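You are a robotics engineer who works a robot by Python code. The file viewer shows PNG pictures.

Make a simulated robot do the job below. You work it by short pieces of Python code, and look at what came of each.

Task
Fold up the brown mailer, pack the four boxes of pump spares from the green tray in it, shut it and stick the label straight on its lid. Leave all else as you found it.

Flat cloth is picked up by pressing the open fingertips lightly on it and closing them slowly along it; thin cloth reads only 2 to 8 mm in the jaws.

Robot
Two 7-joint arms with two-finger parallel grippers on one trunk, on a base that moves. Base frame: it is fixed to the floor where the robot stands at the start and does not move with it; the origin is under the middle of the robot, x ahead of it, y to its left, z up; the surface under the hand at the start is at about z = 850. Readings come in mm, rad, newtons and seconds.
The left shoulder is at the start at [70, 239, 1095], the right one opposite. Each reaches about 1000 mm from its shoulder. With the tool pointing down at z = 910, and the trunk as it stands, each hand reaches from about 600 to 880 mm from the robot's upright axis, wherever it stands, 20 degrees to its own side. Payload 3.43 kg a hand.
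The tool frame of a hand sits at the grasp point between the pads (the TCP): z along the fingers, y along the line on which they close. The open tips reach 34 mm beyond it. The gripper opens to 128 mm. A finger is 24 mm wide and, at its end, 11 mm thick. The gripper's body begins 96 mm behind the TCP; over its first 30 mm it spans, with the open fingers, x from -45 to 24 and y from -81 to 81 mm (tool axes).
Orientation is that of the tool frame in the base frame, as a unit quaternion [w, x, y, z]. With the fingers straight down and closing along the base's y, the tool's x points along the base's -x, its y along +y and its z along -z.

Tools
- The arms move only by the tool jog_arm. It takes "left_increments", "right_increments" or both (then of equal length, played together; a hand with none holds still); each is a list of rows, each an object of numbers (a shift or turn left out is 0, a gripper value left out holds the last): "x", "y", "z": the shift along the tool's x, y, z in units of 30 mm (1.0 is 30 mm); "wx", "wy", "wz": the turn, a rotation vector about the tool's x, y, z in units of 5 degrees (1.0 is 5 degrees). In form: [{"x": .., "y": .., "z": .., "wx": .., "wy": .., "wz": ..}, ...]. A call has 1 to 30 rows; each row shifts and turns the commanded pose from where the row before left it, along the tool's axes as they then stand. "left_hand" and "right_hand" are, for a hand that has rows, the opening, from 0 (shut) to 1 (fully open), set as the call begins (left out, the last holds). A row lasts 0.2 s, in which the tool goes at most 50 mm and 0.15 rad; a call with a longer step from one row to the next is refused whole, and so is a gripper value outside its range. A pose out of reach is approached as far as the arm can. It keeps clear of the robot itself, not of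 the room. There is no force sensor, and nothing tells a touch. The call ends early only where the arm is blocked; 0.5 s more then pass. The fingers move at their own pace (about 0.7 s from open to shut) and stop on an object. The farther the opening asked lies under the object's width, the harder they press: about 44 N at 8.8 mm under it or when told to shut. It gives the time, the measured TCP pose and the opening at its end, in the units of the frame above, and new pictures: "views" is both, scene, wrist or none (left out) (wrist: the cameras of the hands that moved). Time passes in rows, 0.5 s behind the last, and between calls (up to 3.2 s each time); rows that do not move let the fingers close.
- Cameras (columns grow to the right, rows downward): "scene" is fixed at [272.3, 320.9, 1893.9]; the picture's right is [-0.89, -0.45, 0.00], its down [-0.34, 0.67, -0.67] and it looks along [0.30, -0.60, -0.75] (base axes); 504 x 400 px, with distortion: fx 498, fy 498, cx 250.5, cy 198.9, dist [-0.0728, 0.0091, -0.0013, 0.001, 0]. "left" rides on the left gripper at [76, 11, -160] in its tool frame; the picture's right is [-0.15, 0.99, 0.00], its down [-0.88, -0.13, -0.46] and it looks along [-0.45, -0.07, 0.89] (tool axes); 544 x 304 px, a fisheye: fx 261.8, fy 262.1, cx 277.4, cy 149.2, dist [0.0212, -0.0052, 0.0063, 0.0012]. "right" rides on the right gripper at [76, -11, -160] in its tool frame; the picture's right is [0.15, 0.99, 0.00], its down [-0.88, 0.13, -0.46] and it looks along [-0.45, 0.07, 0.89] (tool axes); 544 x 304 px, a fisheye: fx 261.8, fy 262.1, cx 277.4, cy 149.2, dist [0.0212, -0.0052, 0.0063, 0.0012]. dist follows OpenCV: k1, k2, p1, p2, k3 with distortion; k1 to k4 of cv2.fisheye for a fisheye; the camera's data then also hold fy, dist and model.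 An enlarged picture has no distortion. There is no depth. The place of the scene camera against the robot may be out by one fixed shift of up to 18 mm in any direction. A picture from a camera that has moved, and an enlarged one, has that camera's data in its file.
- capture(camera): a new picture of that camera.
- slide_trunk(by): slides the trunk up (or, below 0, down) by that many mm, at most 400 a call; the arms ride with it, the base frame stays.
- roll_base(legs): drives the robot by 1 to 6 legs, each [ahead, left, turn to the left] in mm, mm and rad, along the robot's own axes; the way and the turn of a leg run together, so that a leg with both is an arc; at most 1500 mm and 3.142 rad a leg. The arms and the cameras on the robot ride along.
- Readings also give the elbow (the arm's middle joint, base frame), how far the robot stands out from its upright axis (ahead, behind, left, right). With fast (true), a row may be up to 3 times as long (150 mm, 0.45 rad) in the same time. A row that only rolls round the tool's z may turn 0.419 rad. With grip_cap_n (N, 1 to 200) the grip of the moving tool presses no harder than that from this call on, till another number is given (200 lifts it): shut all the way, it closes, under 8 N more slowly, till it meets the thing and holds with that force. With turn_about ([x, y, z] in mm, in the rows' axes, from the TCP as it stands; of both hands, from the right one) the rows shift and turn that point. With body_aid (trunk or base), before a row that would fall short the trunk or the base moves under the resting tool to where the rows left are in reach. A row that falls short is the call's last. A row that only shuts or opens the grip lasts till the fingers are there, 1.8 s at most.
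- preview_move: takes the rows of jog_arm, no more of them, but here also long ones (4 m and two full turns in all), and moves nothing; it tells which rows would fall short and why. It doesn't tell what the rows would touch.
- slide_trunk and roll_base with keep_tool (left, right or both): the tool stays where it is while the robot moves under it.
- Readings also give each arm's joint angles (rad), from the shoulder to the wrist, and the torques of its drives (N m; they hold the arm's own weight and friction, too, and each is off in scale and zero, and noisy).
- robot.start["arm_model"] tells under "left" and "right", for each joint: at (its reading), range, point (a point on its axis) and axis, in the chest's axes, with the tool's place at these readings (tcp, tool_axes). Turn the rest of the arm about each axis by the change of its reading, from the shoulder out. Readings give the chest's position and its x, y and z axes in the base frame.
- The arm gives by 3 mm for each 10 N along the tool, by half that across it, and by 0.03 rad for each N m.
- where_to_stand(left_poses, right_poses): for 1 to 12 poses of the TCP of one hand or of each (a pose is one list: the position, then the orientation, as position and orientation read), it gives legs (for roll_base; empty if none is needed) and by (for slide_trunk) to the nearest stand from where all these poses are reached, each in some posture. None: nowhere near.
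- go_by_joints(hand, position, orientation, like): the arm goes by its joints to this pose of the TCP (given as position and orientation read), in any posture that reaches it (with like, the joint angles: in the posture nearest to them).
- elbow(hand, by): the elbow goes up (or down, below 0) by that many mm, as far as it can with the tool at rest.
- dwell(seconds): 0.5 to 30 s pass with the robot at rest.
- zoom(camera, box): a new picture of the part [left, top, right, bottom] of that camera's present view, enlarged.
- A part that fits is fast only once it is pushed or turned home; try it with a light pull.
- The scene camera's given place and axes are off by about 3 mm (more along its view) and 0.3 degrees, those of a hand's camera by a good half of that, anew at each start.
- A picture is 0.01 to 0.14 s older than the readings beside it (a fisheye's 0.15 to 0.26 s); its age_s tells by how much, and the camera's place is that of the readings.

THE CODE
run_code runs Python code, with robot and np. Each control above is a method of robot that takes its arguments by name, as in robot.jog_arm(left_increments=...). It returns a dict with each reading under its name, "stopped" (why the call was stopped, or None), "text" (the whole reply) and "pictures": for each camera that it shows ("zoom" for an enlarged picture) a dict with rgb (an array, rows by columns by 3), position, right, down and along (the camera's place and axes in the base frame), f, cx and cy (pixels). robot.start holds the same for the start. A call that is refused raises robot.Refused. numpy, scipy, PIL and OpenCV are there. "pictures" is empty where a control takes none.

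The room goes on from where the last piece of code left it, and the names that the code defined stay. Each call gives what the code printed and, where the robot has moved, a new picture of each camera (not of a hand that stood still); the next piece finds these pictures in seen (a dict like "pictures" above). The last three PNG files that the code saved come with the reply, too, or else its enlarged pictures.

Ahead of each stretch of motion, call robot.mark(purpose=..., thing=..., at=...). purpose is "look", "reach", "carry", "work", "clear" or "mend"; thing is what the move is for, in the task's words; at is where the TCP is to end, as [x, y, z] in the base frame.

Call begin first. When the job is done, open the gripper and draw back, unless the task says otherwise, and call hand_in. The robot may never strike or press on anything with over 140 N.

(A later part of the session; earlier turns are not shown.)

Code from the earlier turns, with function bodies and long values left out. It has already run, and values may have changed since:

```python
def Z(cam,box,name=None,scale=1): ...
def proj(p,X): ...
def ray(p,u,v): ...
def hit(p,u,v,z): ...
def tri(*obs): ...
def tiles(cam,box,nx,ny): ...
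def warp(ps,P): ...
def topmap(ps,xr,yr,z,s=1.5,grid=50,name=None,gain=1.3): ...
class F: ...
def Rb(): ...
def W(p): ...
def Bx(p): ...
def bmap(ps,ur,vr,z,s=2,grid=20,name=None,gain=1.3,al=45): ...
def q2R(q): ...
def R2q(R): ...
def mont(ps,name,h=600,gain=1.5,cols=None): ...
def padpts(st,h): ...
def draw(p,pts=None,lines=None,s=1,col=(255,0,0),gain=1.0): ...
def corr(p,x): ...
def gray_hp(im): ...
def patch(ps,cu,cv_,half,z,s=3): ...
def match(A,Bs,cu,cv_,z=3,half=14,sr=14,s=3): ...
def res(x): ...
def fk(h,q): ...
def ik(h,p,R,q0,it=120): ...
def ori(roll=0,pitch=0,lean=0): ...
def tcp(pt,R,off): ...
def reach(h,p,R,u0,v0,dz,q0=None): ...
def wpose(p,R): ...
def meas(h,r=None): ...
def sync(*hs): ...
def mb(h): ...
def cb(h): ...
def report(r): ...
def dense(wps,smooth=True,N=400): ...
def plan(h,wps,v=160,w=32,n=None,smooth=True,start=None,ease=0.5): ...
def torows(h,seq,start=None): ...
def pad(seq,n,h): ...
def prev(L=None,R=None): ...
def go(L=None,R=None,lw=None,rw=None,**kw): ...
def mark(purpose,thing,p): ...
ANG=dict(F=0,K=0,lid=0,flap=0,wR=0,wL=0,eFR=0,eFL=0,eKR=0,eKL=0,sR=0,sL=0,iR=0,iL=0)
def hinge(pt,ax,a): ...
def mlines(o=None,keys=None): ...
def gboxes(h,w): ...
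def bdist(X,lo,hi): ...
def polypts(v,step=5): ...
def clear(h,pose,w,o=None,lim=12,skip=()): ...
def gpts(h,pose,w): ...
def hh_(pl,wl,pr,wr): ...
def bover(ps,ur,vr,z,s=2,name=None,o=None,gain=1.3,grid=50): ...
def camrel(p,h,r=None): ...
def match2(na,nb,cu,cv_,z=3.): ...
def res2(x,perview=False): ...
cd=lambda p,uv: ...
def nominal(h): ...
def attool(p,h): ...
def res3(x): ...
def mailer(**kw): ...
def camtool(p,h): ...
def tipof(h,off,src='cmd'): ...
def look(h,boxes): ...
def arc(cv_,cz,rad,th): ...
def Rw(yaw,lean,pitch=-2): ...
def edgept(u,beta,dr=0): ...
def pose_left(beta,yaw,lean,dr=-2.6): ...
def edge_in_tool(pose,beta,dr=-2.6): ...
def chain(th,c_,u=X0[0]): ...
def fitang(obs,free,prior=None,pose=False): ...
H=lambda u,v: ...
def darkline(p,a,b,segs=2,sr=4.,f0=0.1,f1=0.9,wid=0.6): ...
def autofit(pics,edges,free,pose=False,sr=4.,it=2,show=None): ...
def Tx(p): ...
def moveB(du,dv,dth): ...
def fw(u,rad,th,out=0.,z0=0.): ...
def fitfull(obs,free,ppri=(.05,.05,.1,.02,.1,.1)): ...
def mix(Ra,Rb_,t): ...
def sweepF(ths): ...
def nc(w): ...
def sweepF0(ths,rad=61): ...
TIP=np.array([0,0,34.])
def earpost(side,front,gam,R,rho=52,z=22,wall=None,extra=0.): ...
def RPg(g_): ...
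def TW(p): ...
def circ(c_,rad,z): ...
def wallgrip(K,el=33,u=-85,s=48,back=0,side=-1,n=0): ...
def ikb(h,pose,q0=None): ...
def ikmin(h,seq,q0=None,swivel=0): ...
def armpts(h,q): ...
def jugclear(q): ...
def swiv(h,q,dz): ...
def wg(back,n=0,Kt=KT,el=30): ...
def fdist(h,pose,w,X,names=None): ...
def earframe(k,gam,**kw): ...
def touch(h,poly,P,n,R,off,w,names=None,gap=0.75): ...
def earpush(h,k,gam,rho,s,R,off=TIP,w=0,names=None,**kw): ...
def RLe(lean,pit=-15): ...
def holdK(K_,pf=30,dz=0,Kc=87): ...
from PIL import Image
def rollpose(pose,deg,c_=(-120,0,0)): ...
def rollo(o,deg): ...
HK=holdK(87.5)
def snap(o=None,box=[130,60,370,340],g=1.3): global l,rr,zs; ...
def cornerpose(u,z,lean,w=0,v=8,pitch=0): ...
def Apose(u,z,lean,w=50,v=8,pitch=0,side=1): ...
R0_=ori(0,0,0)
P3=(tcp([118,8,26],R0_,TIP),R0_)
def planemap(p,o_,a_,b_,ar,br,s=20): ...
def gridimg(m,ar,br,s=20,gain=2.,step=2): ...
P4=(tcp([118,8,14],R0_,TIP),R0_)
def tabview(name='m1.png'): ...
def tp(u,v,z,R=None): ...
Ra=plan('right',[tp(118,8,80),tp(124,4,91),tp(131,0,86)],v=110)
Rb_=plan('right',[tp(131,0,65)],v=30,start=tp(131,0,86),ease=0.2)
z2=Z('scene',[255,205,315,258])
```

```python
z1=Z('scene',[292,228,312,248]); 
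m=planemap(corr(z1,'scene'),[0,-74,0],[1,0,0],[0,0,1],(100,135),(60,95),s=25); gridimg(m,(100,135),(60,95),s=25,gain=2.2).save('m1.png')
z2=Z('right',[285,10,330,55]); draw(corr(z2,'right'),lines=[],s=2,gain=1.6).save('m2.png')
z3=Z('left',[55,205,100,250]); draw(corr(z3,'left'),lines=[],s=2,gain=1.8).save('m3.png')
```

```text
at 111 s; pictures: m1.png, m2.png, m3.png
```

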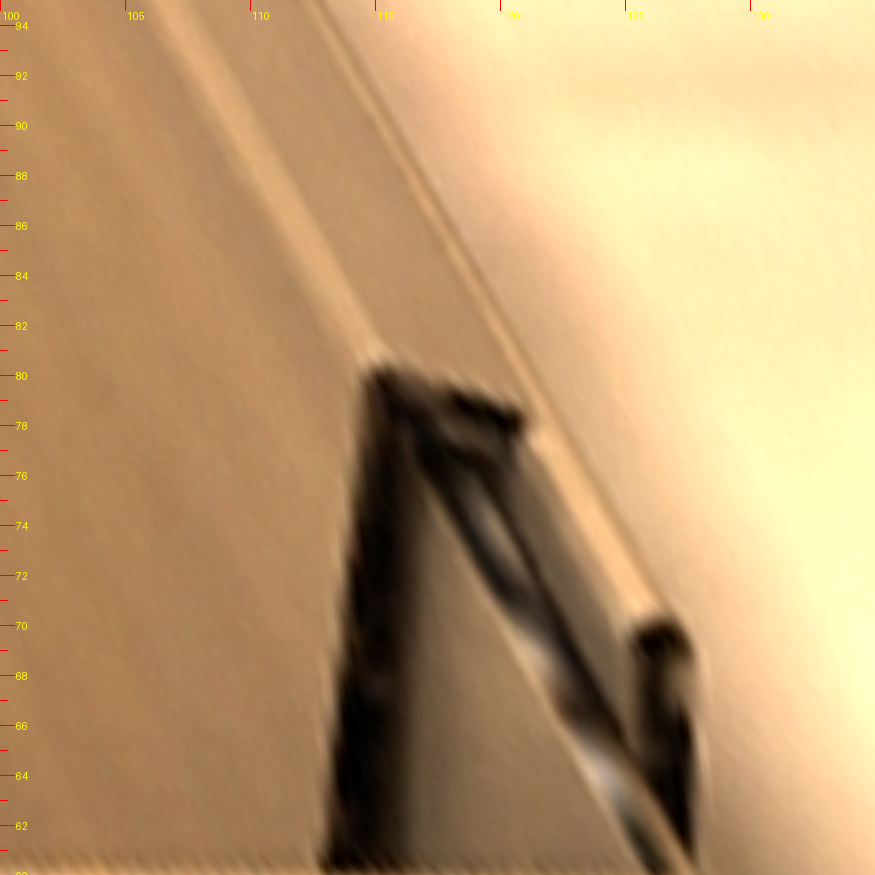

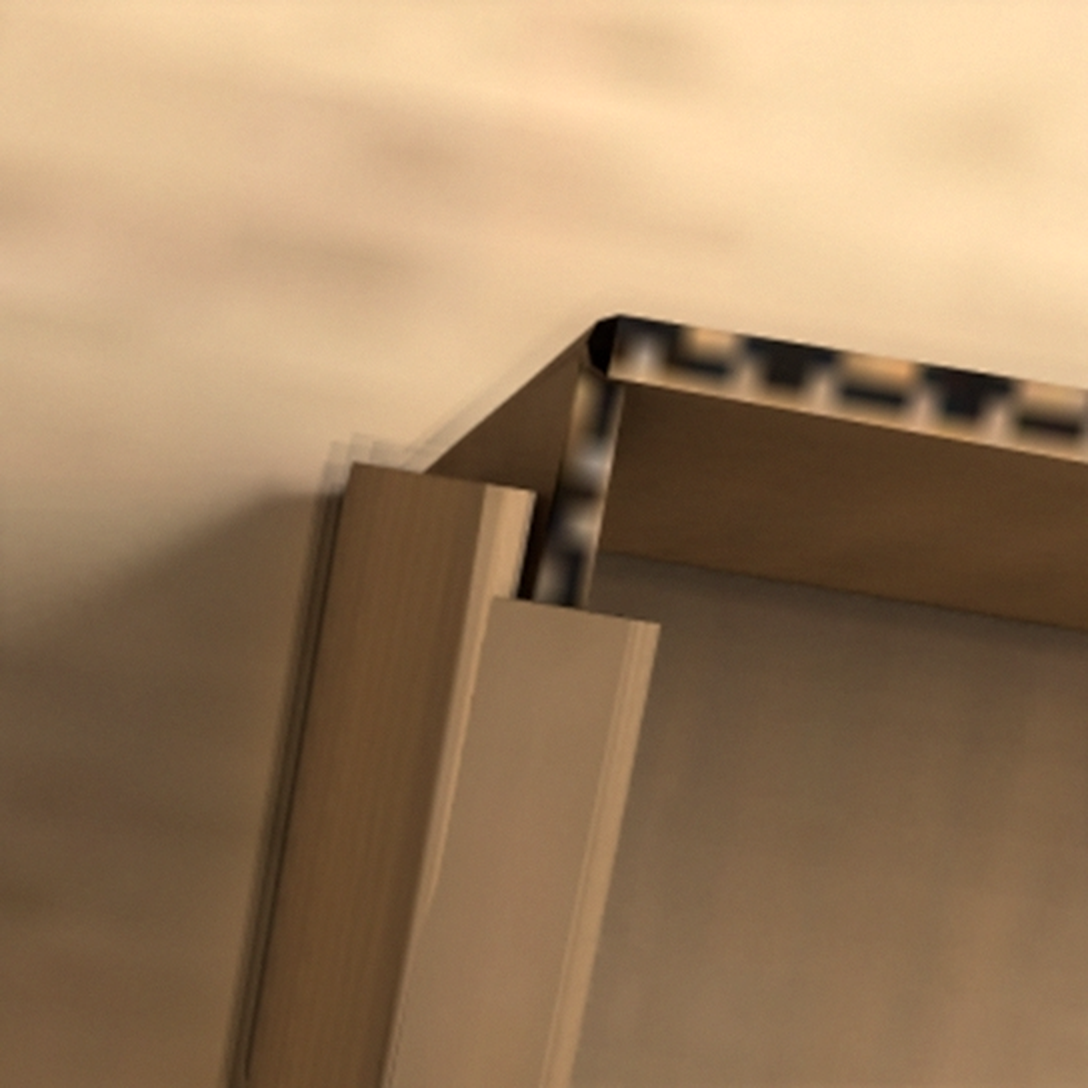

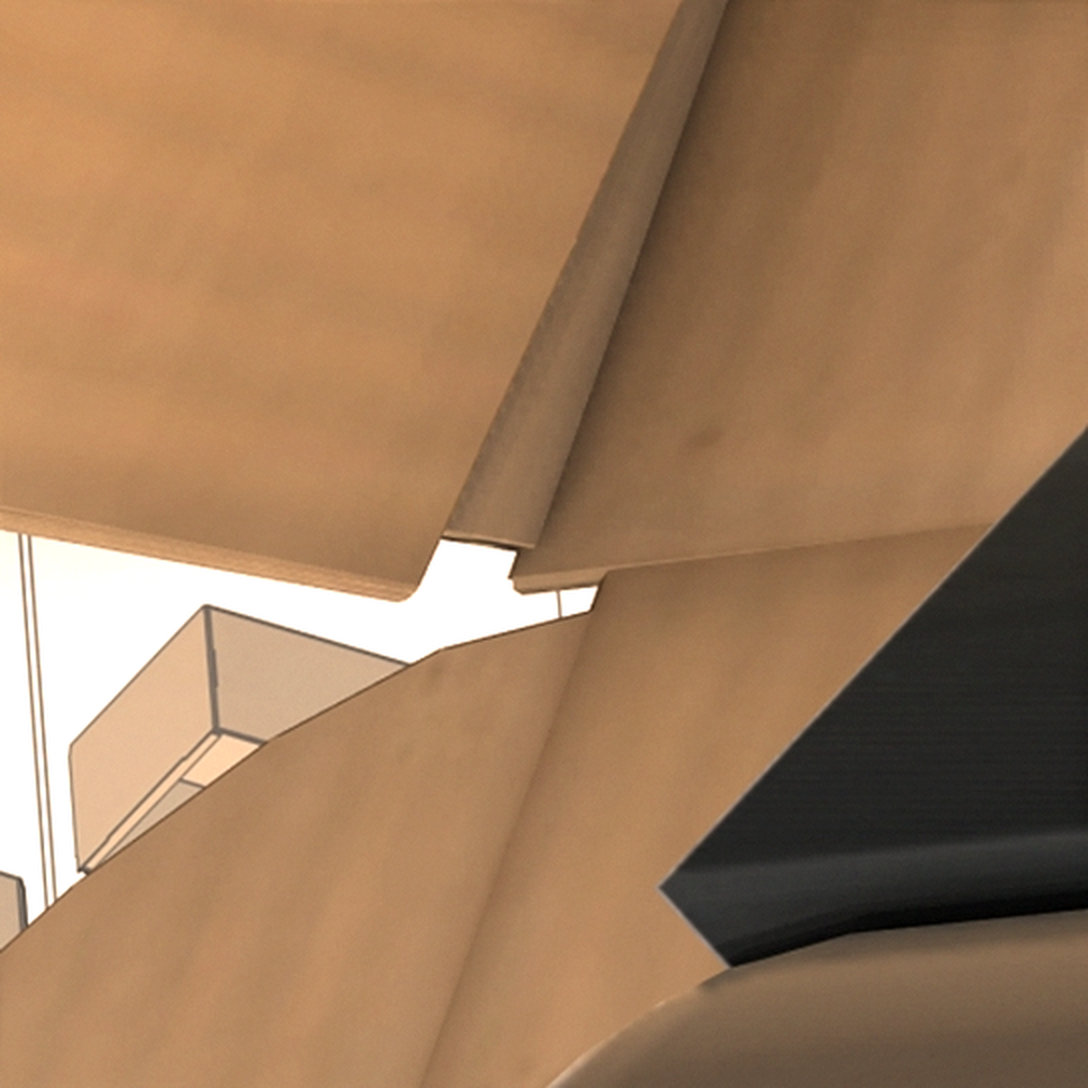

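```python
def Cpose(u,v,z,pitch,w=46,lean=0):
    R=ori(0,pitch,lean); return tcp([u,v,z],R,[-12,w/2,34]),R
U1=[(HK[0]+[0,0,-2],HK[1]),(HK[0]+[0,0,2],HK[1])]
wp=[Cpose(-130,40,24,26),Cpose(-112,27,26,22),Cpose(-90,29,26,20),Cpose(-68,43,26,20),Cpose(-48,46,26,20),Cpose(-28,36,30,16,lean=-10)]
U2=plan('left',wp,v=90,start=U1[-1])
Rl=ori(0,6,-40); PW=lambda u:(tcp([u,0,22],Rl,[0,-11,34]),Rl)
U3=plan('left',[PW(104)],v=130,w=30,start=U2[-1])+plan('left',[PW(119)],v=25,start=PW(104),ease=0.2)
o=mailer(sR=90,iR=180,eKL=150)
for seq,w_ in((U2,46),(U3,0)):
    for p in seq: print((p[0]+p[1]@TIP).round(),clear('left',p,w_,o,lim=10,skip=('eKL',)),hh_(p,w_,mb('right'),22))
print([(jugclear(q),round(e,1)) for q,e in ikmin('left',U1+U2+U3)]); prev(U1+U2+U3)
```

```text
[-114.   38.   14.] [('base', 'f-0', 7.8), ('sL', 'f+0', 7.7)] 117.7
[-102.   24.   20.] [] 104.5
[-87.  16.  22.] [] 88.9
[-69.  17.  22.] [] 72.0
[-55.  26.  22.] [] 58.1
[-39.  33.  22.] [] 43.3
[-22.  34.  22.] [] 30.6
[-9. 29. 27.] [] 31.1
[-5. 24. 31.] [] 33.7
[ 4. 22. 29.] [] 32.9
[21. 18. 26.] [] 31.7
[37. 14. 23.] [] 31.1
[54. 10. 20.] [] 31.2
[71.  6. 18.] [] 32.4
[87.  2. 16.] [('base', 'f+0', 8.0)] 35.1
[96.  0. 15.] [('base', 'f+0', 6.2), ('iR', 'f-0', 9.3)] 35.0
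[99.  0. 15.] [('base', 'f+0', 7.5), ('eFR', 'f-0', 9.7), ('iR', 'f-0', 6.0)] 32.5
[103.   0.  15.] [('base', 'f+0', 6.6), ('eKR', 'f-0', 6.9), ('eFR', 'f-0', 5.5), ('sR', 'f-0', 7.3), ('iR', 'f-0', 1.8)] 29.3
[107.   0.  15.] [('base', 'f+0', 6.4), ('eKR', 'f-0', 2.9), ('eFR', 'f-0', 1.4), ('sR', 'f-0', 3.3), ('iR', 'f-0', -1.2)] 26.1
[111.   0.  15.] [('base', 'f+0', 8.0), ('eKR', 'f-0', -0.2), ('eFR', 'f-0', -0.8), ('sR', 'f-0', 0.6), ('iR', 'f-0', -3.4)] 23.5
[(104, np.float64(0.0)), (107, np.float64(0.0)), (115, np.float64(0.0)), (131, np.float64(0.0)), (142, np.float64(0.0)), (152, np.float64(0.0)), (158, np.float64(0.0)), (161, np.float64(0.0)), (160, np.float64(0.0)), (151, np.float64(0.0)), (148, np.float64(0.0)), (142, np.float64(0.0)), (127, np.float64(0.0)), (111, np.float64(0.0)), (94, np.float64(0.0)), (77, np.float64(0.0)), (59, np.float64(0.0)), (50, np.float64(0.0)), (51, np.float64(0.0)), (52, np.float64(0.0)), (52, np.float64(0.0)), (53, np.float64(0.0))]
preview: every row is in reach
at 111 s; pictures: scene
```

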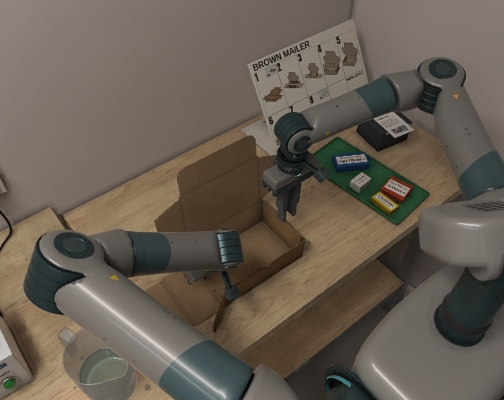

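```python
mark('work','back left ear of the brown mailer',U2[-1][0]); r=go(U1); r=go(U2,lw=46)
ANG.update(sR=90,iR=180,eKL=78,eFR=90,eKR=90); snap(None,[140,130,340,340])
```

```text
L tcp [-116.9   27.9   37.9] meas-cmd [ 0.7  0.8 -0.6] [-0.6  0.  -0.1] w 2.1 elb [-397. -100.  428.] q [ 1.9  0.4 -2.2  2.2 -2.2  1.1 -1.2]
R tcp [129.5   0.9 114.1] meas-cmd [-1.5  0.9 15.1] [-0.   1.1  0.1] w 21.4 elb [ 449. -112.  399.] q [ 1.8  0.6 -1.8  2.  -1.5  1.4 -1.8]
t 112.0 chest [  -4.7 -552.1  333.7]
L tcp [-10.2  14.9  63.2] meas-cmd [ 0.2 -0.2  0.3] [0.2 0.1 0.1] w 46.4 elb [-351.  -85.  434.] q [ 1.8  0.3 -2.   2.  -1.8  1.  -1.4]
R tcp [129.1   1.  114.1] meas-cmd [-1.9  1.  15.1] [-0.   1.1  0.1] w 21.4 elb [ 449. -110.  400.] q [ 1.8  0.6 -1.8  2.  -1.5  1.4 -1.8]
t 114.9 chest [  -4.7 -552.3  333.3]
at 115 s; pictures: scene, left, m1.png, m2.png, m3.png
```

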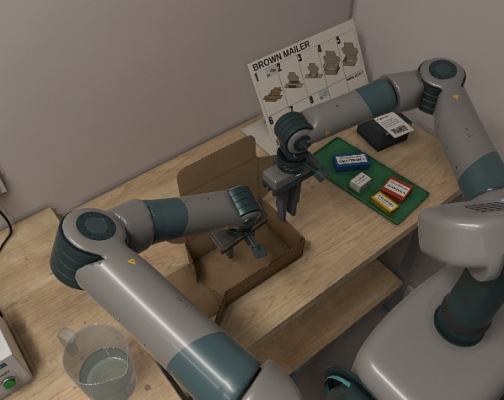

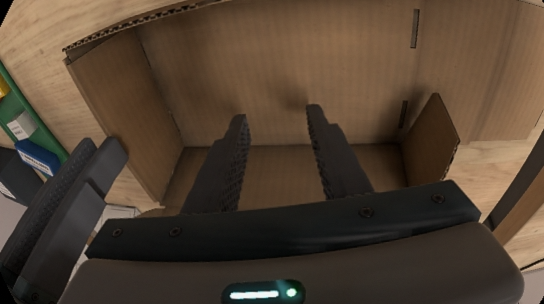

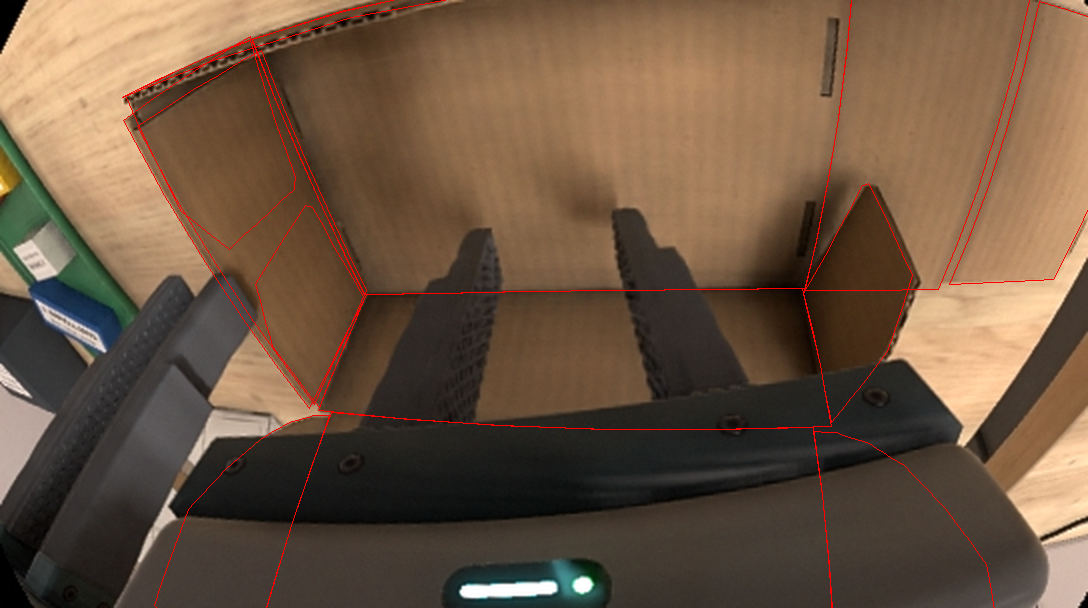

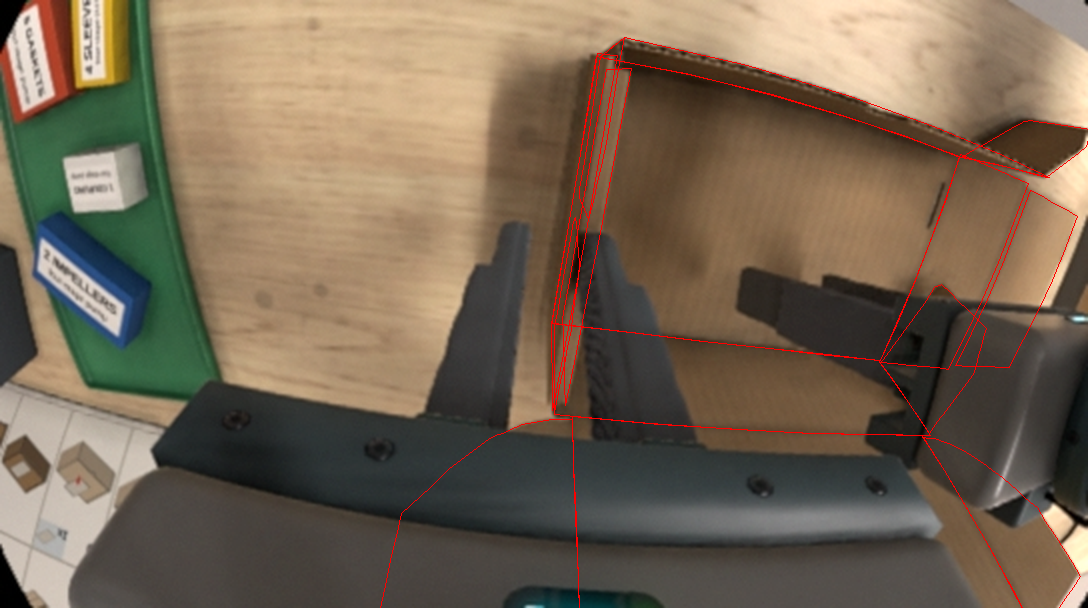

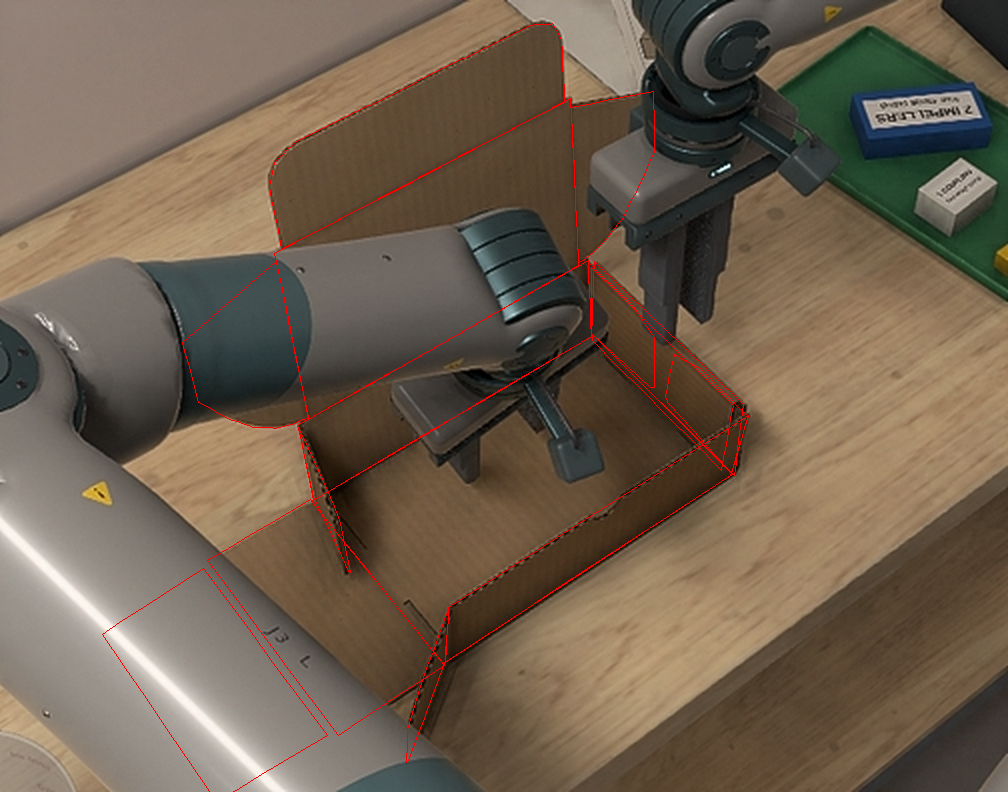

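```python
def lookat(cam,P,half=22):
    raw=robot.capture(camera=cam)['pictures'][cam]; uv=proj(corr(raw,cam),W(P)); Hh,Ww=raw['rgb'].shape[:2]
    x0=int(np.clip(uv[0]-half,0,Ww-2*half)); y0=int(np.clip(uv[1]-half,0,Hh-2*half)); return corr(Z(cam,[x0,y0,x0+2*half,y0+2*half]),cam)
def tabview2(cam,side=1,name='m1.png',half=32,u0=114):
    ims=[]
    for vv,ar in ((41,(15,70)),(-41,(-70,-15))):
        z=lookat(cam,[u0*side,vv,1],half); ims.append(gridimg(planemap(z,[u0*side,0,0],[0,1,0],[0,0,1],ar,(-6,10)),ar,(-6,10),gain=2.3))
    print('cam',Bx(z['position'])); M=Image.new('RGB',(1100,660)); [M.paste(im,(0,i*330)) for i,im in enumerate(ims)]; M.save(name)
def section(name='m2.png',side=1):
    z1=lookat('scene',[118*side,-74,76],12); ar=(100,135) if side>0 else (-135,-100)
    gridimg(planemap(z1,[0,-74,0],[1,0,0],[0,0,1],ar,(60,95),s=20),ar,(60,95),s=20,gain=2.2).save(name)
mark('work','tabs of the right inner wall',U3[-1][0]); r=go(U3,lw=0)
tabview2('left'); section()
```

```text
L tcp [84.3 -3.  41.1] meas-cmd [-4.5  0.5  0.3] [0.1 0.1 0.1] w 0.0 elb [-380.  -83.  332.] q [ 1.6  0.4 -1.9  1.9 -1.8  0.6 -1.5]
R tcp [129.8   1.8 113.9] meas-cmd [-1.2  1.8 14.9] [-0.   0.7  0.1] w 21.0 elb [ 451. -109.  405.] q [ 1.8  0.6 -1.8  2.  -1.5  1.4 -1.8]
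t 117.6 chest [  -5.2 -550.5  336.8]
cam [-20.3 -94.5 147.2]
at 118 s; pictures: scene, left, m1.png, m2.png
```

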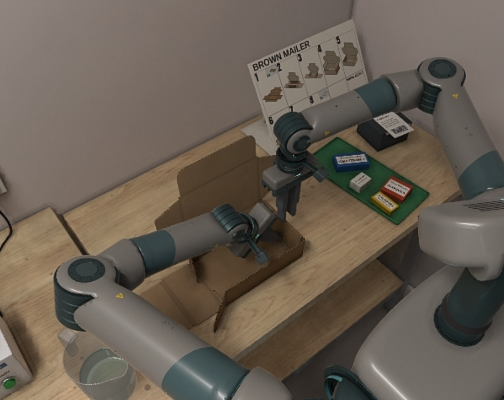

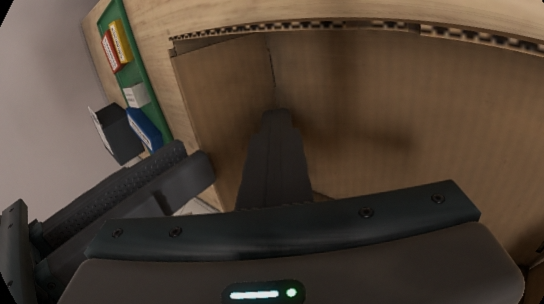

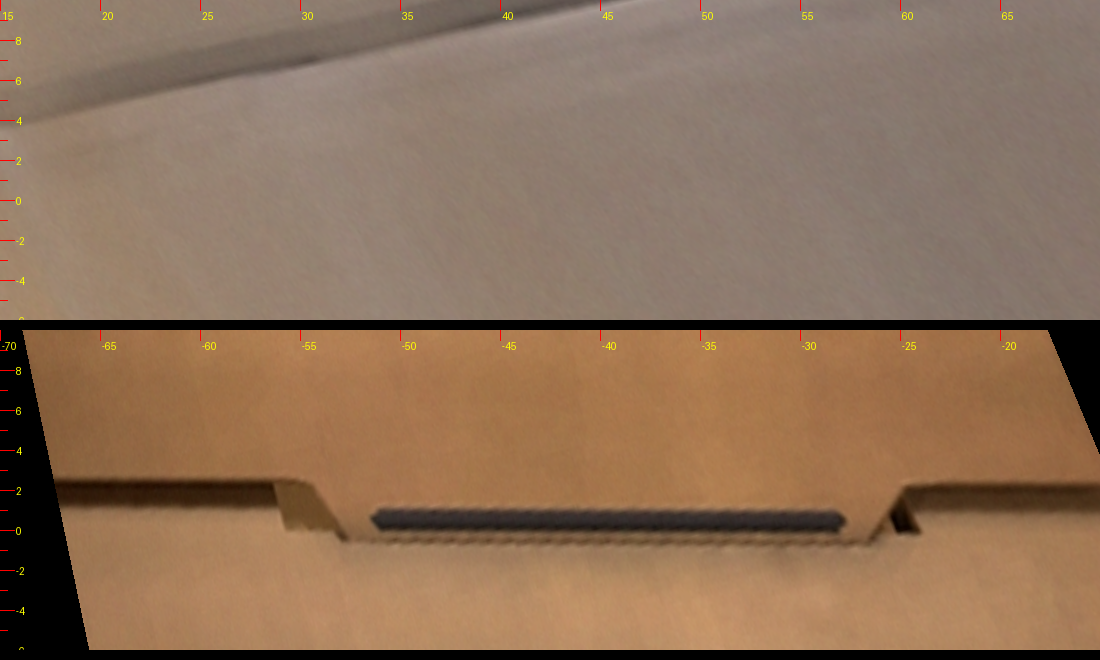

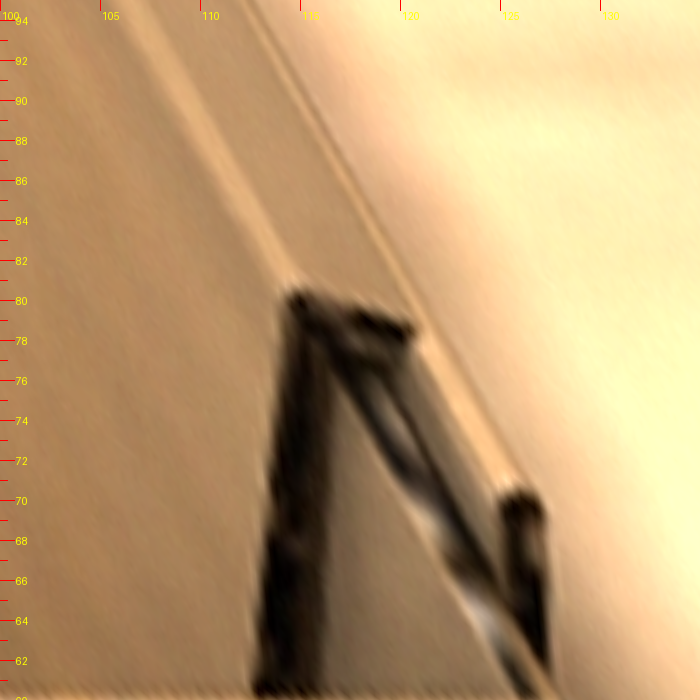

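```python
mark('work','tabs of the right inner wall',PW(123)[0]); r=go(plan('left',[PW(123)],n=2))
tabview2('left'); section()
```

```text
L tcp [84.4 -2.1 41.8] meas-cmd [-8.4  1.5  1. ] [0.1 0.4 0.3] w 0.0 elb [-379.  -80.  330.] q [ 1.6  0.4 -1.9  1.9 -1.8  0.6 -1.5]
R tcp [129.7   1.8 113.9] meas-cmd [-1.3  1.8 14.9] [-0.   0.6  0.1] w 20.9 elb [ 451. -109.  405.] q [ 1.8  0.6 -1.8  2.  -1.5  1.4 -1.8]
t 118.2 chest [  -5.7 -550.6  336.8]
cam [-19.  -94.4 149.7]
at 118 s; pictures: scene, m1.png, m2.png
```

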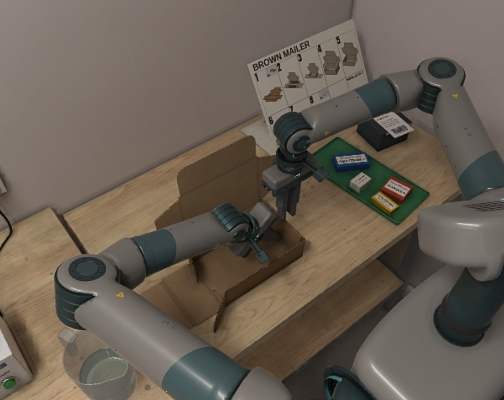

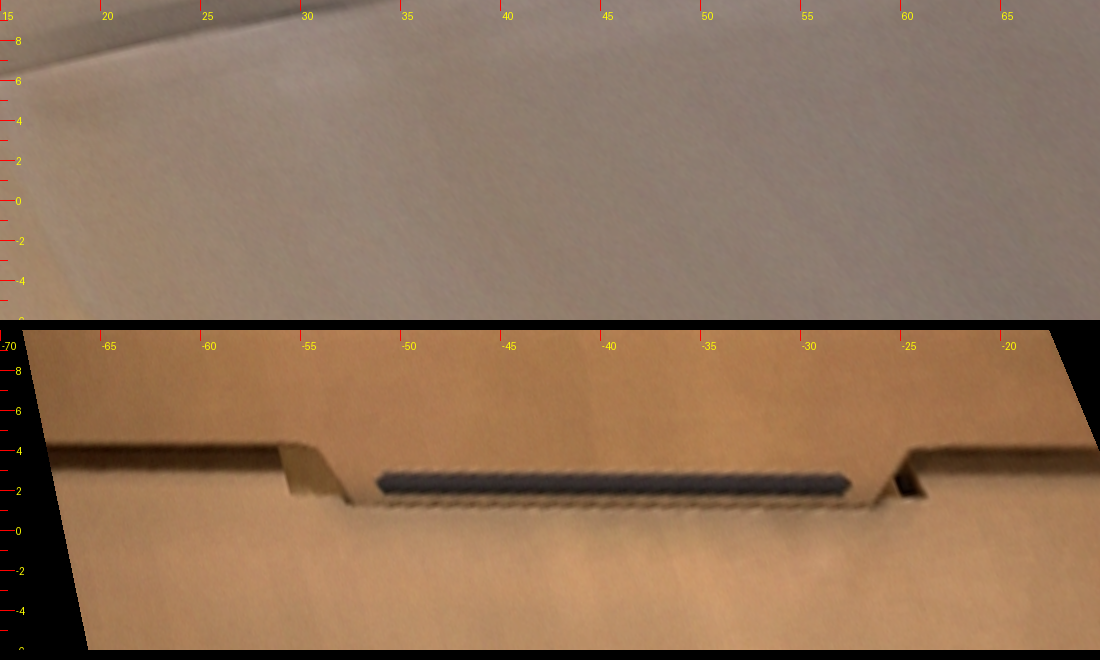

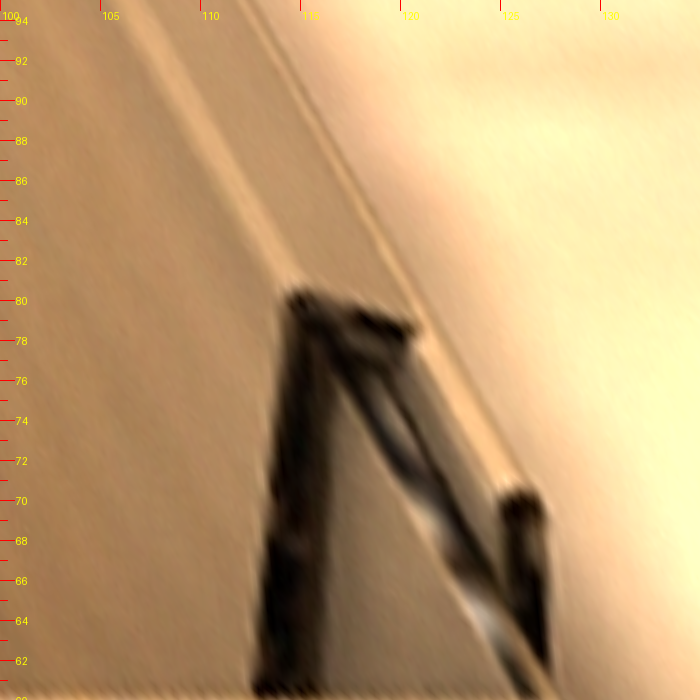

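```python
mark('work','tabs of the right inner wall',PW(119.5)[0]); r=go(plan('left',[PW(119.5)],n=3),plan('right',[tp(131,0,78.5)],n=3))
tabview2('left'); section()
```

```text
L tcp [87.3 -2.2 42.9] meas-cmd [-2.1  1.3  2.1] [-0.   0.2 -0. ] w 0.0 elb [-380.  -82.  333.] q [ 1.6  0.4 -1.9  1.9 -1.8  0.6 -1.5]
R tcp [131.    2.7 115.3] meas-cmd [-0.   2.7  2.8] [ 0.3 -0.2 -0. ] w 21.0 elb [ 446. -113.  404.] q [ 1.8  0.6 -1.8  2.  -1.5  1.4 -1.8]
t 119.3 chest [  -4.7 -548.4  336.1]
cam [-17.9 -93.1 149.5]
at 119 s; pictures: scene, m1.png, m2.png
```

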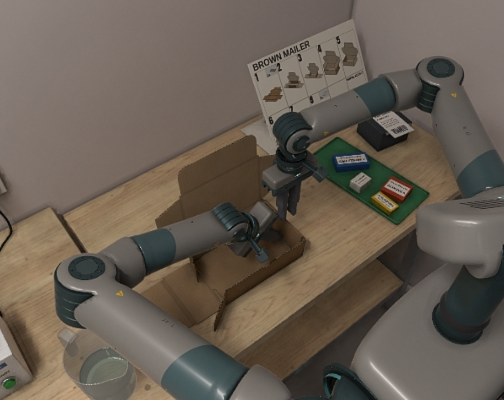

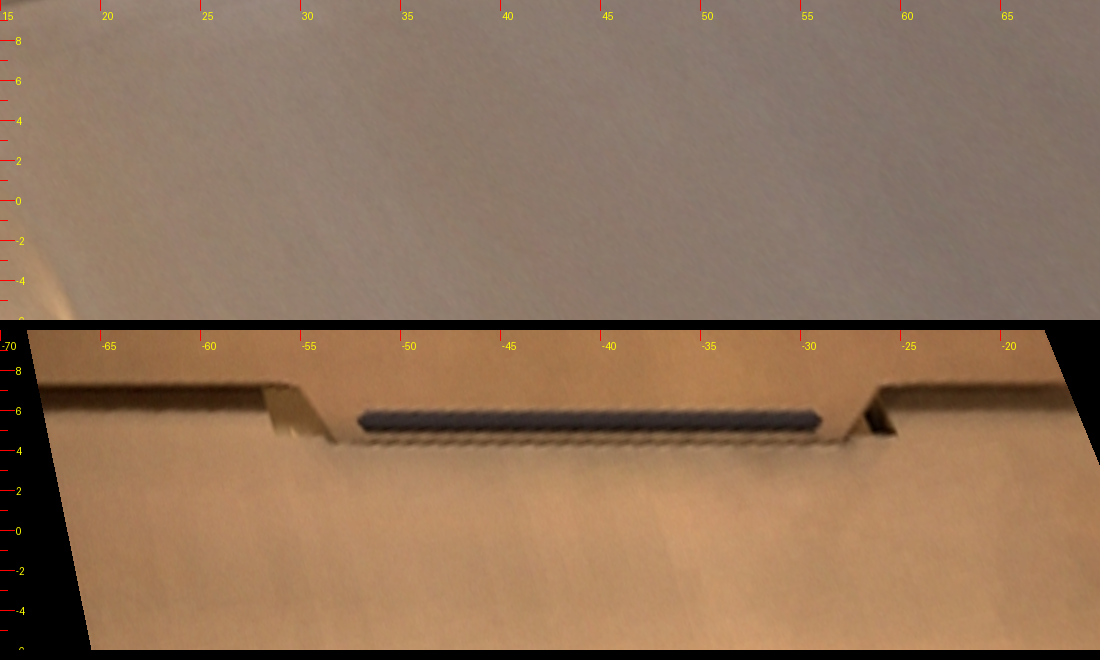

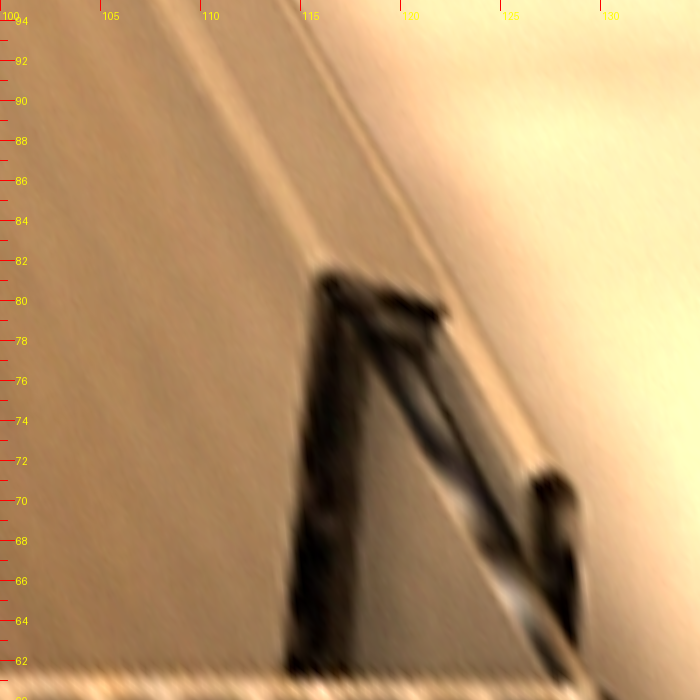

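```python
mark('work','tabs of the right inner wall',PW(128.5)[0])
Rr=plan('right',[tp(131,1,71.5)],n=2); L=[cb('left')]*2+plan('left',[PW(128.5)],n=4,ease=0.2)
r=go(L,Rr)
tabview2('left',u0=117); section()
print(r['left_joint torques'],r['right_joint torques'])
```

```text
L tcp [88.6 -1.6 42.3] meas-cmd [-9.7  2.   1.5] [0.1 0.6 0.3] w 0.0 elb [-375.  -79.  332.] q [ 1.6  0.4 -1.9  1.9 -1.8  0.6 -1.5]
R tcp [130.5   2.8 115.1] meas-cmd [-0.5  1.8  9.6] [-0.  -0.4  0.1] w 20.5 elb [ 446. -111.  402.] q [ 1.8  0.6 -1.8  2.  -1.5  1.4 -1.8]
t 120.7 chest [  -6.4 -549.7  336.1]
cam [-15.6 -94.3 149.8]
[21.95, -8.32, 11.87, -0.79, -0.06, -4.13, 0.11] [15.44, -6.9, 2.79, -1.54, -0.09, -2.31, 0.06]
at 121 s; pictures: scene, m1.png, m2.png
```

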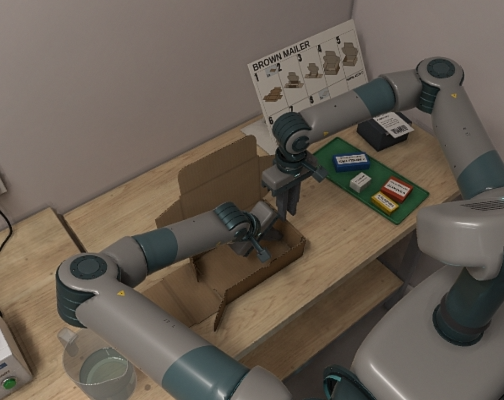

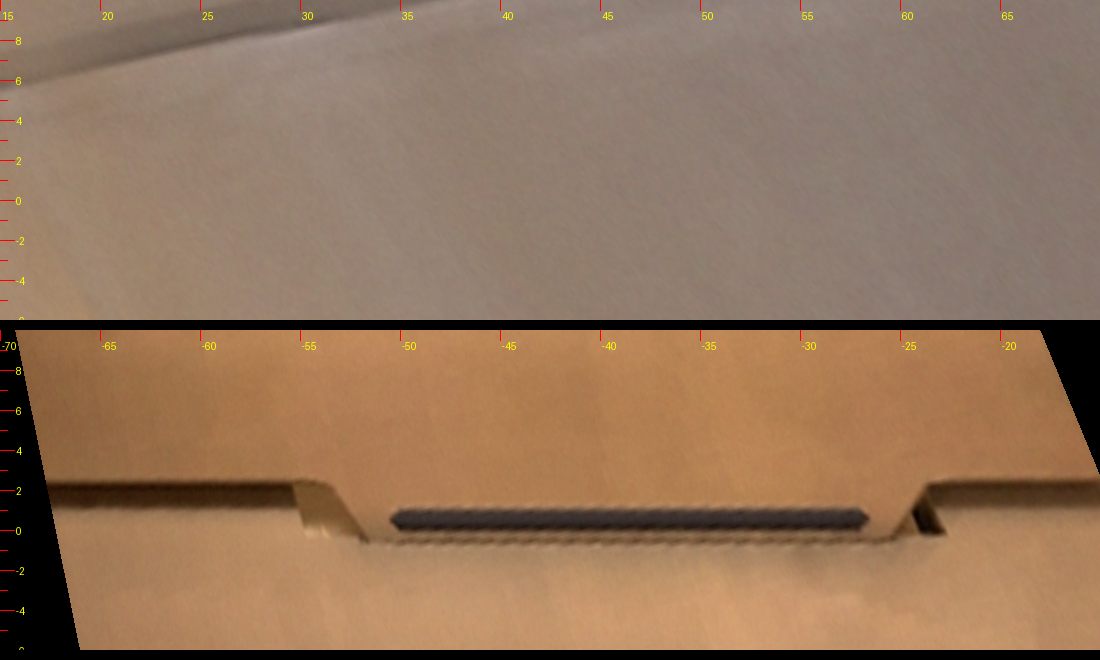

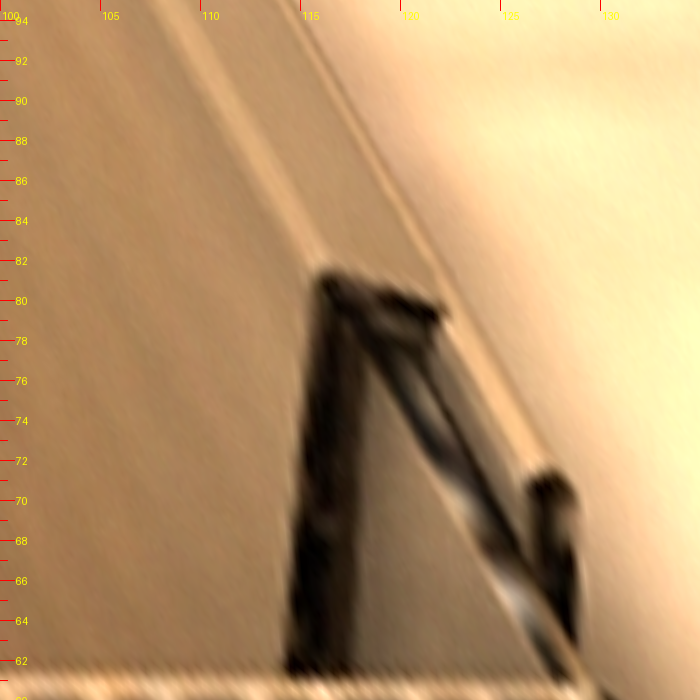

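```python
PR=tp(120.5,25,26)
for pit,ln,vv in ((0,-40,-45),(15,-35,-45),(15,-40,-50),(25,-35,-50),(20,-45,-45),(10,-45,-45),(30,-30,-55)):
    R_=ori(0,pit,ln); p=(tcp([116.3,vv,81.3],R_,[10 if pit>0 else 0,0,34]),R_)
    q,e=ikmin('left',plan('left',[p]))[-1]
    print(pit,ln,vv,hh_(p,0,PR,9),clear('left',p,0,lim=8),jugclear(q),q.round(1))
print(clear('right',PR,22,lim=20,skip=('iR','sR','eKR','eFR')))
```

```text
0 -40 -45 -9.0 [('eFR', 'f+0', 3.8), ('sR', 'f-0', 3.5), ('iR', 'f+0', -0.1)] 94 [ 1.7  0.4 -1.8  2.  -1.5  0.6 -1.6]
15 -35 -45 2.5 [('eFR', 'f+0', 4.2), ('sR', 'f-0', 2.9), ('iR', 'f+0', 0.6)] 103 [ 1.7  0.3 -1.8  2.1 -2.1  0.8 -1.1]
15 -40 -50 7.5 [('eFR', 'f+0', 4.3), ('sR', 'f-0', 3.1), ('iR', 'f+0', 0.3)] 77 [ 1.6  0.4 -1.8  2.1 -2.2  0.8 -1. ]
25 -35 -50 14.5 [('eFR', 'f+0', 4.2), ('sR', 'f-0', 2.7), ('iR', 'f+0', 0.8)] 83 [ 1.6  0.3 -1.8  2.2 -2.4  1.1 -0.8]
20 -45 -45 17.4 [('eFR', 'f+0', 3.8), ('sR', 'f-0', 3.0), ('iR', 'f+0', 0.2)] 35 [ 1.5  0.4 -1.7  2.2 -2.4  0.9 -0.9]
10 -45 -45 4.4 [('eFR', 'f+0', 4.1), ('sR', 'f-0', 3.3), ('iR', 'f+0', -0.0)] 62 [ 1.6  0.4 -1.8  2.1 -2.   0.6 -1.2]
30 -30 -55 5.2 [('eFR', 'f+0', 4.5), ('sR', 'f-0', 2.5), ('iR', 'f+0', 1.0)] 103 [ 1.7  0.2 -1.8  2.2 -2.4  1.2 -0.7]
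[('lid', 'body', 18.6), ('wR', 'body', 18.6)]
at 121 s; pictures: none, as the robot has not moved
```

```python
for pr_,vr in ((25,-12),(32,-8),(35,-5),(40,0)):
  PR=tp(120.5,vr,28,ori(0,pr_,0)); qr,er=ikmin('right',plan('right',[PR]))[-1]; print('R',pr_,vr,clear('right',PR,22,lim=12,skip=('iR','sR','eKR','eFR')),qr.round(1),round(er,1))
  for pit,ln,vv in ((0,-25,28),(0,-35,28),(5,-35,38),(5,-42,38)):
    R_=ori(0,pit,ln); p=(tcp([116.3,vv,81.3],R_,[0,0,34]),R_)
    q,e=ikmin('left',plan('left',[p]))[-1]
    print('  ',pit,ln,vv,hh_(p,0,PR,9),clear('left',p,0,lim=22,skip=('iR','sR','eKR','eFR')),jugclear(q),q.round(1))
```

```text
R 25 -12 [] [ 1.7  0.6 -1.9  2.3 -2.1  1.4 -1.3] 0.0
   0 -25 28 21.9 [('lid', 'body', 16.8), ('flap', 'wrist', 19.4), ('wR', 'body', 20.7)] 131 [ 1.8  0.2 -1.9  1.6 -1.3  0.9 -1.8]
   0 -35 28 31.2 [('lid', 'body', 15.2), ('flap', 'wrist', 18.1)] 100 [ 1.7  0.3 -1.8  1.7 -1.3  0.8 -1.9]
   5 -35 38 33.4 [('lid', 'body', 17.0)] 107 [ 1.7  0.3 -1.8  1.7 -1.5  0.7 -1.7]
   5 -42 38 37.3 [('lid', 'body', 15.7)] 84 [ 1.6  0.4 -1.8  1.8 -1.5  0.6 -1.8]
R 32 -8 [] [ 1.7  0.6 -2.   2.4 -2.3  1.5 -1.2] 0.0
   0 -25 28 25.3 [('lid', 'body', 16.8), ('flap', 'wrist', 19.4), ('wR', 'body', 20.7)] 131 [ 1.8  0.2 -1.9  1.6 -1.3  0.9 -1.8]
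   0 -35 28 31.4 [('lid', 'body', 15.2), ('flap', 'wrist', 18.1)] 100 [ 1.7  0.3 -1.8  1.7 -1.3  0.8 -1.9]
   5 -35 38 33.1 [('lid', 'body', 17.0)] 107 [ 1.7  0.3 -1.8  1.7 -1.5  0.7 -1.7]
   5 -42 38 40.0 [('lid', 'body', 15.7)] 84 [ 1.6  0.4 -1.8  1.8 -1.5  0.6 -1.8]
R 35 -5 [] [ 1.6  0.6 -2.   2.4 -2.4  1.5 -1.2] 0.0
   0 -25 28 30.9 [('lid', 'body', 16.8), ('flap', 'wrist', 19.4), ('wR', 'body', 20.7)] 131 [ 1.8  0.2 -1.9  1.6 -1.3  0.9 -1.8]
   0 -35 28 30.4 [('lid', 'body', 15.2), ('flap', 'wrist', 18.1)] 100 [ 1.7  0.3 -1.8  1.7 -1.3  0.8 -1.9]
   5 -35 38 33.9 [('lid', 'body', 17.0)] 107 [ 1.7  0.3 -1.8  1.7 -1.5  0.7 -1.7]
   5 -42 38 38.9 [('lid', 'body', 15.7)] 84 [ 1.6  0.4 -1.8  1.8 -1.5  0.6 -1.8]
R 40 0 [] [ 1.6  0.6 -2.   2.4 -2.5  1.6 -1.1] 0.0
   0 -25 28 29.7 [('lid', 'body', 16.8), ('flap', 'wrist', 19.4), ('wR', 'body', 20.7)] 131 [ 1.8  0.2 -1.9  1.6 -1.3  0.9 -1.8]
   0 -35 28 28.8 [('lid', 'body', 15.2), ('flap', 'wrist', 18.1)] 100 [ 1.7  0.3 -1.8  1.7 -1.3  0.8 -1.9]
   5 -35 38 37.4 [('lid', 'body', 17.0)] 107 [ 1.7  0.3 -1.8  1.7 -1.5  0.7 -1.7]
   5 -42 38 37.0 [('lid', 'body', 15.7)] 84 [ 1.6  0.4 -1.8  1.8 -1.5  0.6 -1.8]
at 121 s; pictures: none, as the robot has not moved
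```

```python
R25=ori(0,25,0); PR=tp(120,-12,28,R25); Rt=ori(0,3,-32)
PT=lambda d:(tcp(np.array([116.5,36,81.3])+d*np.array([-0.25,0,0.97]),Rt,[0,5.5,34]),Rt)
L=plan('left',[PW(108)],n=2)+plan('left',[(tcp([88,15,55],ori(0,5,-36),TIP),ori(0,5,-36)),(tcp([85,34,92],Rt,TIP),Rt)],n=9,start=PW(108))
Ra=[cb('right')]*1+plan('right',[tp(131,0,88)],n=2)
Rr=Ra+plan('right',[tp(122,-20,93,ori(0,10,0)),tp(120,-28,70,ori(0,20,0)),PR],start=Ra[-1],v=80,w=25,n=8)
n=max(len(L),len(Rr)); L=pad(L,n,'left'); Rr=pad(Rr,n,'right')
for a_,b_ in zip(L,Rr): print((a_[0]+a_[1]@TIP).round(),(b_[0]+b_[1]@TIP).round(),hh_(a_,0,b_,24),clear('right',b_,24,lim=4,skip=('eKR','eFR')),clear('left',a_,0,lim=8,skip=('eKR','eFR','sR')))
L2_=plan('left',[PT(14),PT(5)],start=L[-1],v=60); print([hh_(p,0,PR,9) for p in L2_])
prev(L+L2_,Rr)
```

```text
[110.   0.  15.] [131.   1.  72.] 19.0 [('sR', 'f+0', 0.5), ('iR', 'f+0', -5.0)] [('base', 'f+0', 7.6), ('iR', 'f-0', -2.9)]
[100.   0.  15.] [131.   0.  80.] 32.1 [('sR', 'f+0', 0.6), ('iR', 'f+0', 0.3)] [('base', 'f+0', 7.9), ('iR', 'f-0', 5.3)]
[98.  2. 20.] [131.   0.  88.] 35.4 [] [('iR', 'f-0', 7.3)]
[94.  5. 30.] [128.  -6.  90.] 29.7 [] []
[91.  8. 39.] [123. -16.  93.] 20.3 [] []
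[89. 12. 49.] [121. -23.  91.] 11.2 [] []
[88. 17. 59.] [120. -28.  79.] 3.1 [] []
[87. 21. 69.] [120. -27.  64.] 18.5 [] []
[86. 26. 78.] [120. -24.  49.] 32.6 [] []
[85. 31. 87.] [120. -17.  34.] 38.5 [] []
[85. 34. 92.] [120. -12.  28.] 39.7 [] []
[39.8, 39.9, 40.1, 31.6, 27.9]
preview: every row is in reach
at 121 s; pictures: scene
```

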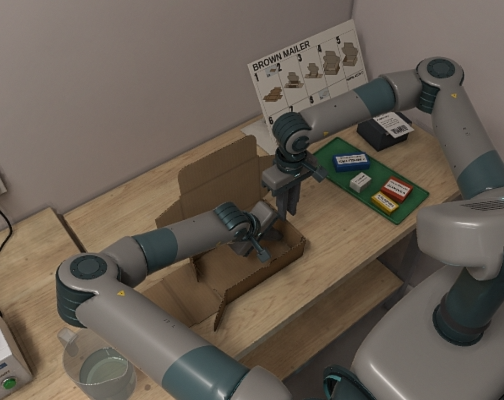

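```python
L=plan('left',[PW(106)],n=2)+plan('left',[(tcp([68,12,36],ori(0,5,-38),TIP),ori(0,5,-38)),(tcp([58,28,68],ori(0,4,-35),TIP),ori(0,4,-35)),(tcp([80,36,92],Rt,TIP),Rt)],n=9,start=PW(106))
print([hh_(a_,0,b_,24) for a_,b_ in zip(L,Rr)],[clear('left',a_,0,lim=8,skip=('eKR','eFR','sR','iR','base')) for a_ in L])
if min(hh_(a_,0,b_,24) for a_,b_ in zip(L,Rr))>15 and prev(L,Rr):
    mark('reach','right double wall of the brown mailer',PR[0]); r=go(L,Rr,rw=24)
    L2_=plan('left',[PT(12),PT(5)],v=60)
    mark('work','tabs of the right inner wall',PT(5)[0]); r=go(L2_,[PR],rw=0,grip_cap_n=30)
    tabview2('left',u0=116); section(); snap_l=robot.capture(camera='left')['pictures']['left']
    Z('scene',[245,175,325,255],'m3.png',2)
```

```text
[19.7, 33.7, 41.9, 43.7, 41.1, 35.6, 25.9, 32.5, 45.3, 44.2, 42.4] [[], [], [], [], [], [], [], [], [], [], []]
preview: every row is in reach
t: 123.2
left_position: [616.3, -364.6, 949.3]
left_orientation: [-0.036, 0.208, 0.932, -0.296]
left_grip_width: 0.0
left_joint angles: [1.716, 0.424, -1.857, 1.829, -1.417, 0.719, -1.819]
left_joint torques: [25.19, 2.63, 7.94, -3.43, -0.05, -0.87, 0.08]
left_elbow: [699.9, 89.7, 1229.2]
right_position: [524.5, -404.9, 964.3]
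right_orientation: [0.203, 0.219, 0.953, -0.061]
right_grip_width: 24.7
right_joint angles: [1.824, 0.6, -1.869, 2.367, -1.953, 1.44, -1.307]
right_joint torques: [20.72, -2.2, 5.82, -1.65, 0.08, -0.57, 0.07]
right_elbow: [311.9, -657.5, 1264.2]
left joints allow a turn about the tool's z of: [1.047, -6.109]
right joints allow a turn about the tool's z of: [4.538, -1.92]
trunk travel left (down, up): [-664.0, 276.0]
robot x, y, heading: [111.0, -67.3, -0.43]
stands out: [623.0, 299.0, 460.0, 532.0]
chest position: [116.5, -68.9, 1180.7]
chest axes: [[0.9093, -0.4161, -0.0051], [0.4161, 0.9093, -0.0001], [0.0047, -0.002, 1.0]]
stopped in row 11 (right hand): the arm was blocked; the commanded pose is now the measured one
STOPPED stopped in row 11 (right hand): the arm was blocked; the commanded pose is now the measured one
L tcp [41.6 32.6 99.1] meas-cmd [-20.4  -1.6 -21.7] [ 0.7 -2.5  0.2] w 0.0 elb [-403.  -92.  379.] q [ 1.7  0.4 -1.9  1.8 -1.4  0.7 -1.8]
R tcp [118.1 -32.1 114.1] meas-cmd [-1.9 -5.7 55.3] [-0.6 -1.6 -0.1] w 24.7 elb [ 439. -112.  414.] q [ 1.8  0.6 -1.9  2.4 -2.   1.4 -1.3]
t 123.2 chest [  -4.1 -546.3  330.5]
L tcp [ 82.5  28.2 103.1] meas-cmd [-19.4  -6.1 -14.8] [ 0.9 -2.3  0.3] w 0.0 elb [-368.  -78.  383.] q [ 1.7  0.3 -1.9  1.8 -1.4  0.7 -1.8]
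R tcp [120.8 -35.3 113.8] meas-cmd [ 0.8 -8.9 55. ] [-0.3 -1.1 -0.3] w 12.2 elb [ 442. -110.  413.] q [ 1.8  0.6 -1.9  2.4 -2.   1.4 -1.3]
t 125.4 chest [  -4.7 -548.2  332. ]
cam [-14.2 -57.2 220.6]
at 125 s; pictures: scene, right, left, m1.png, m2.png, m3.png
```

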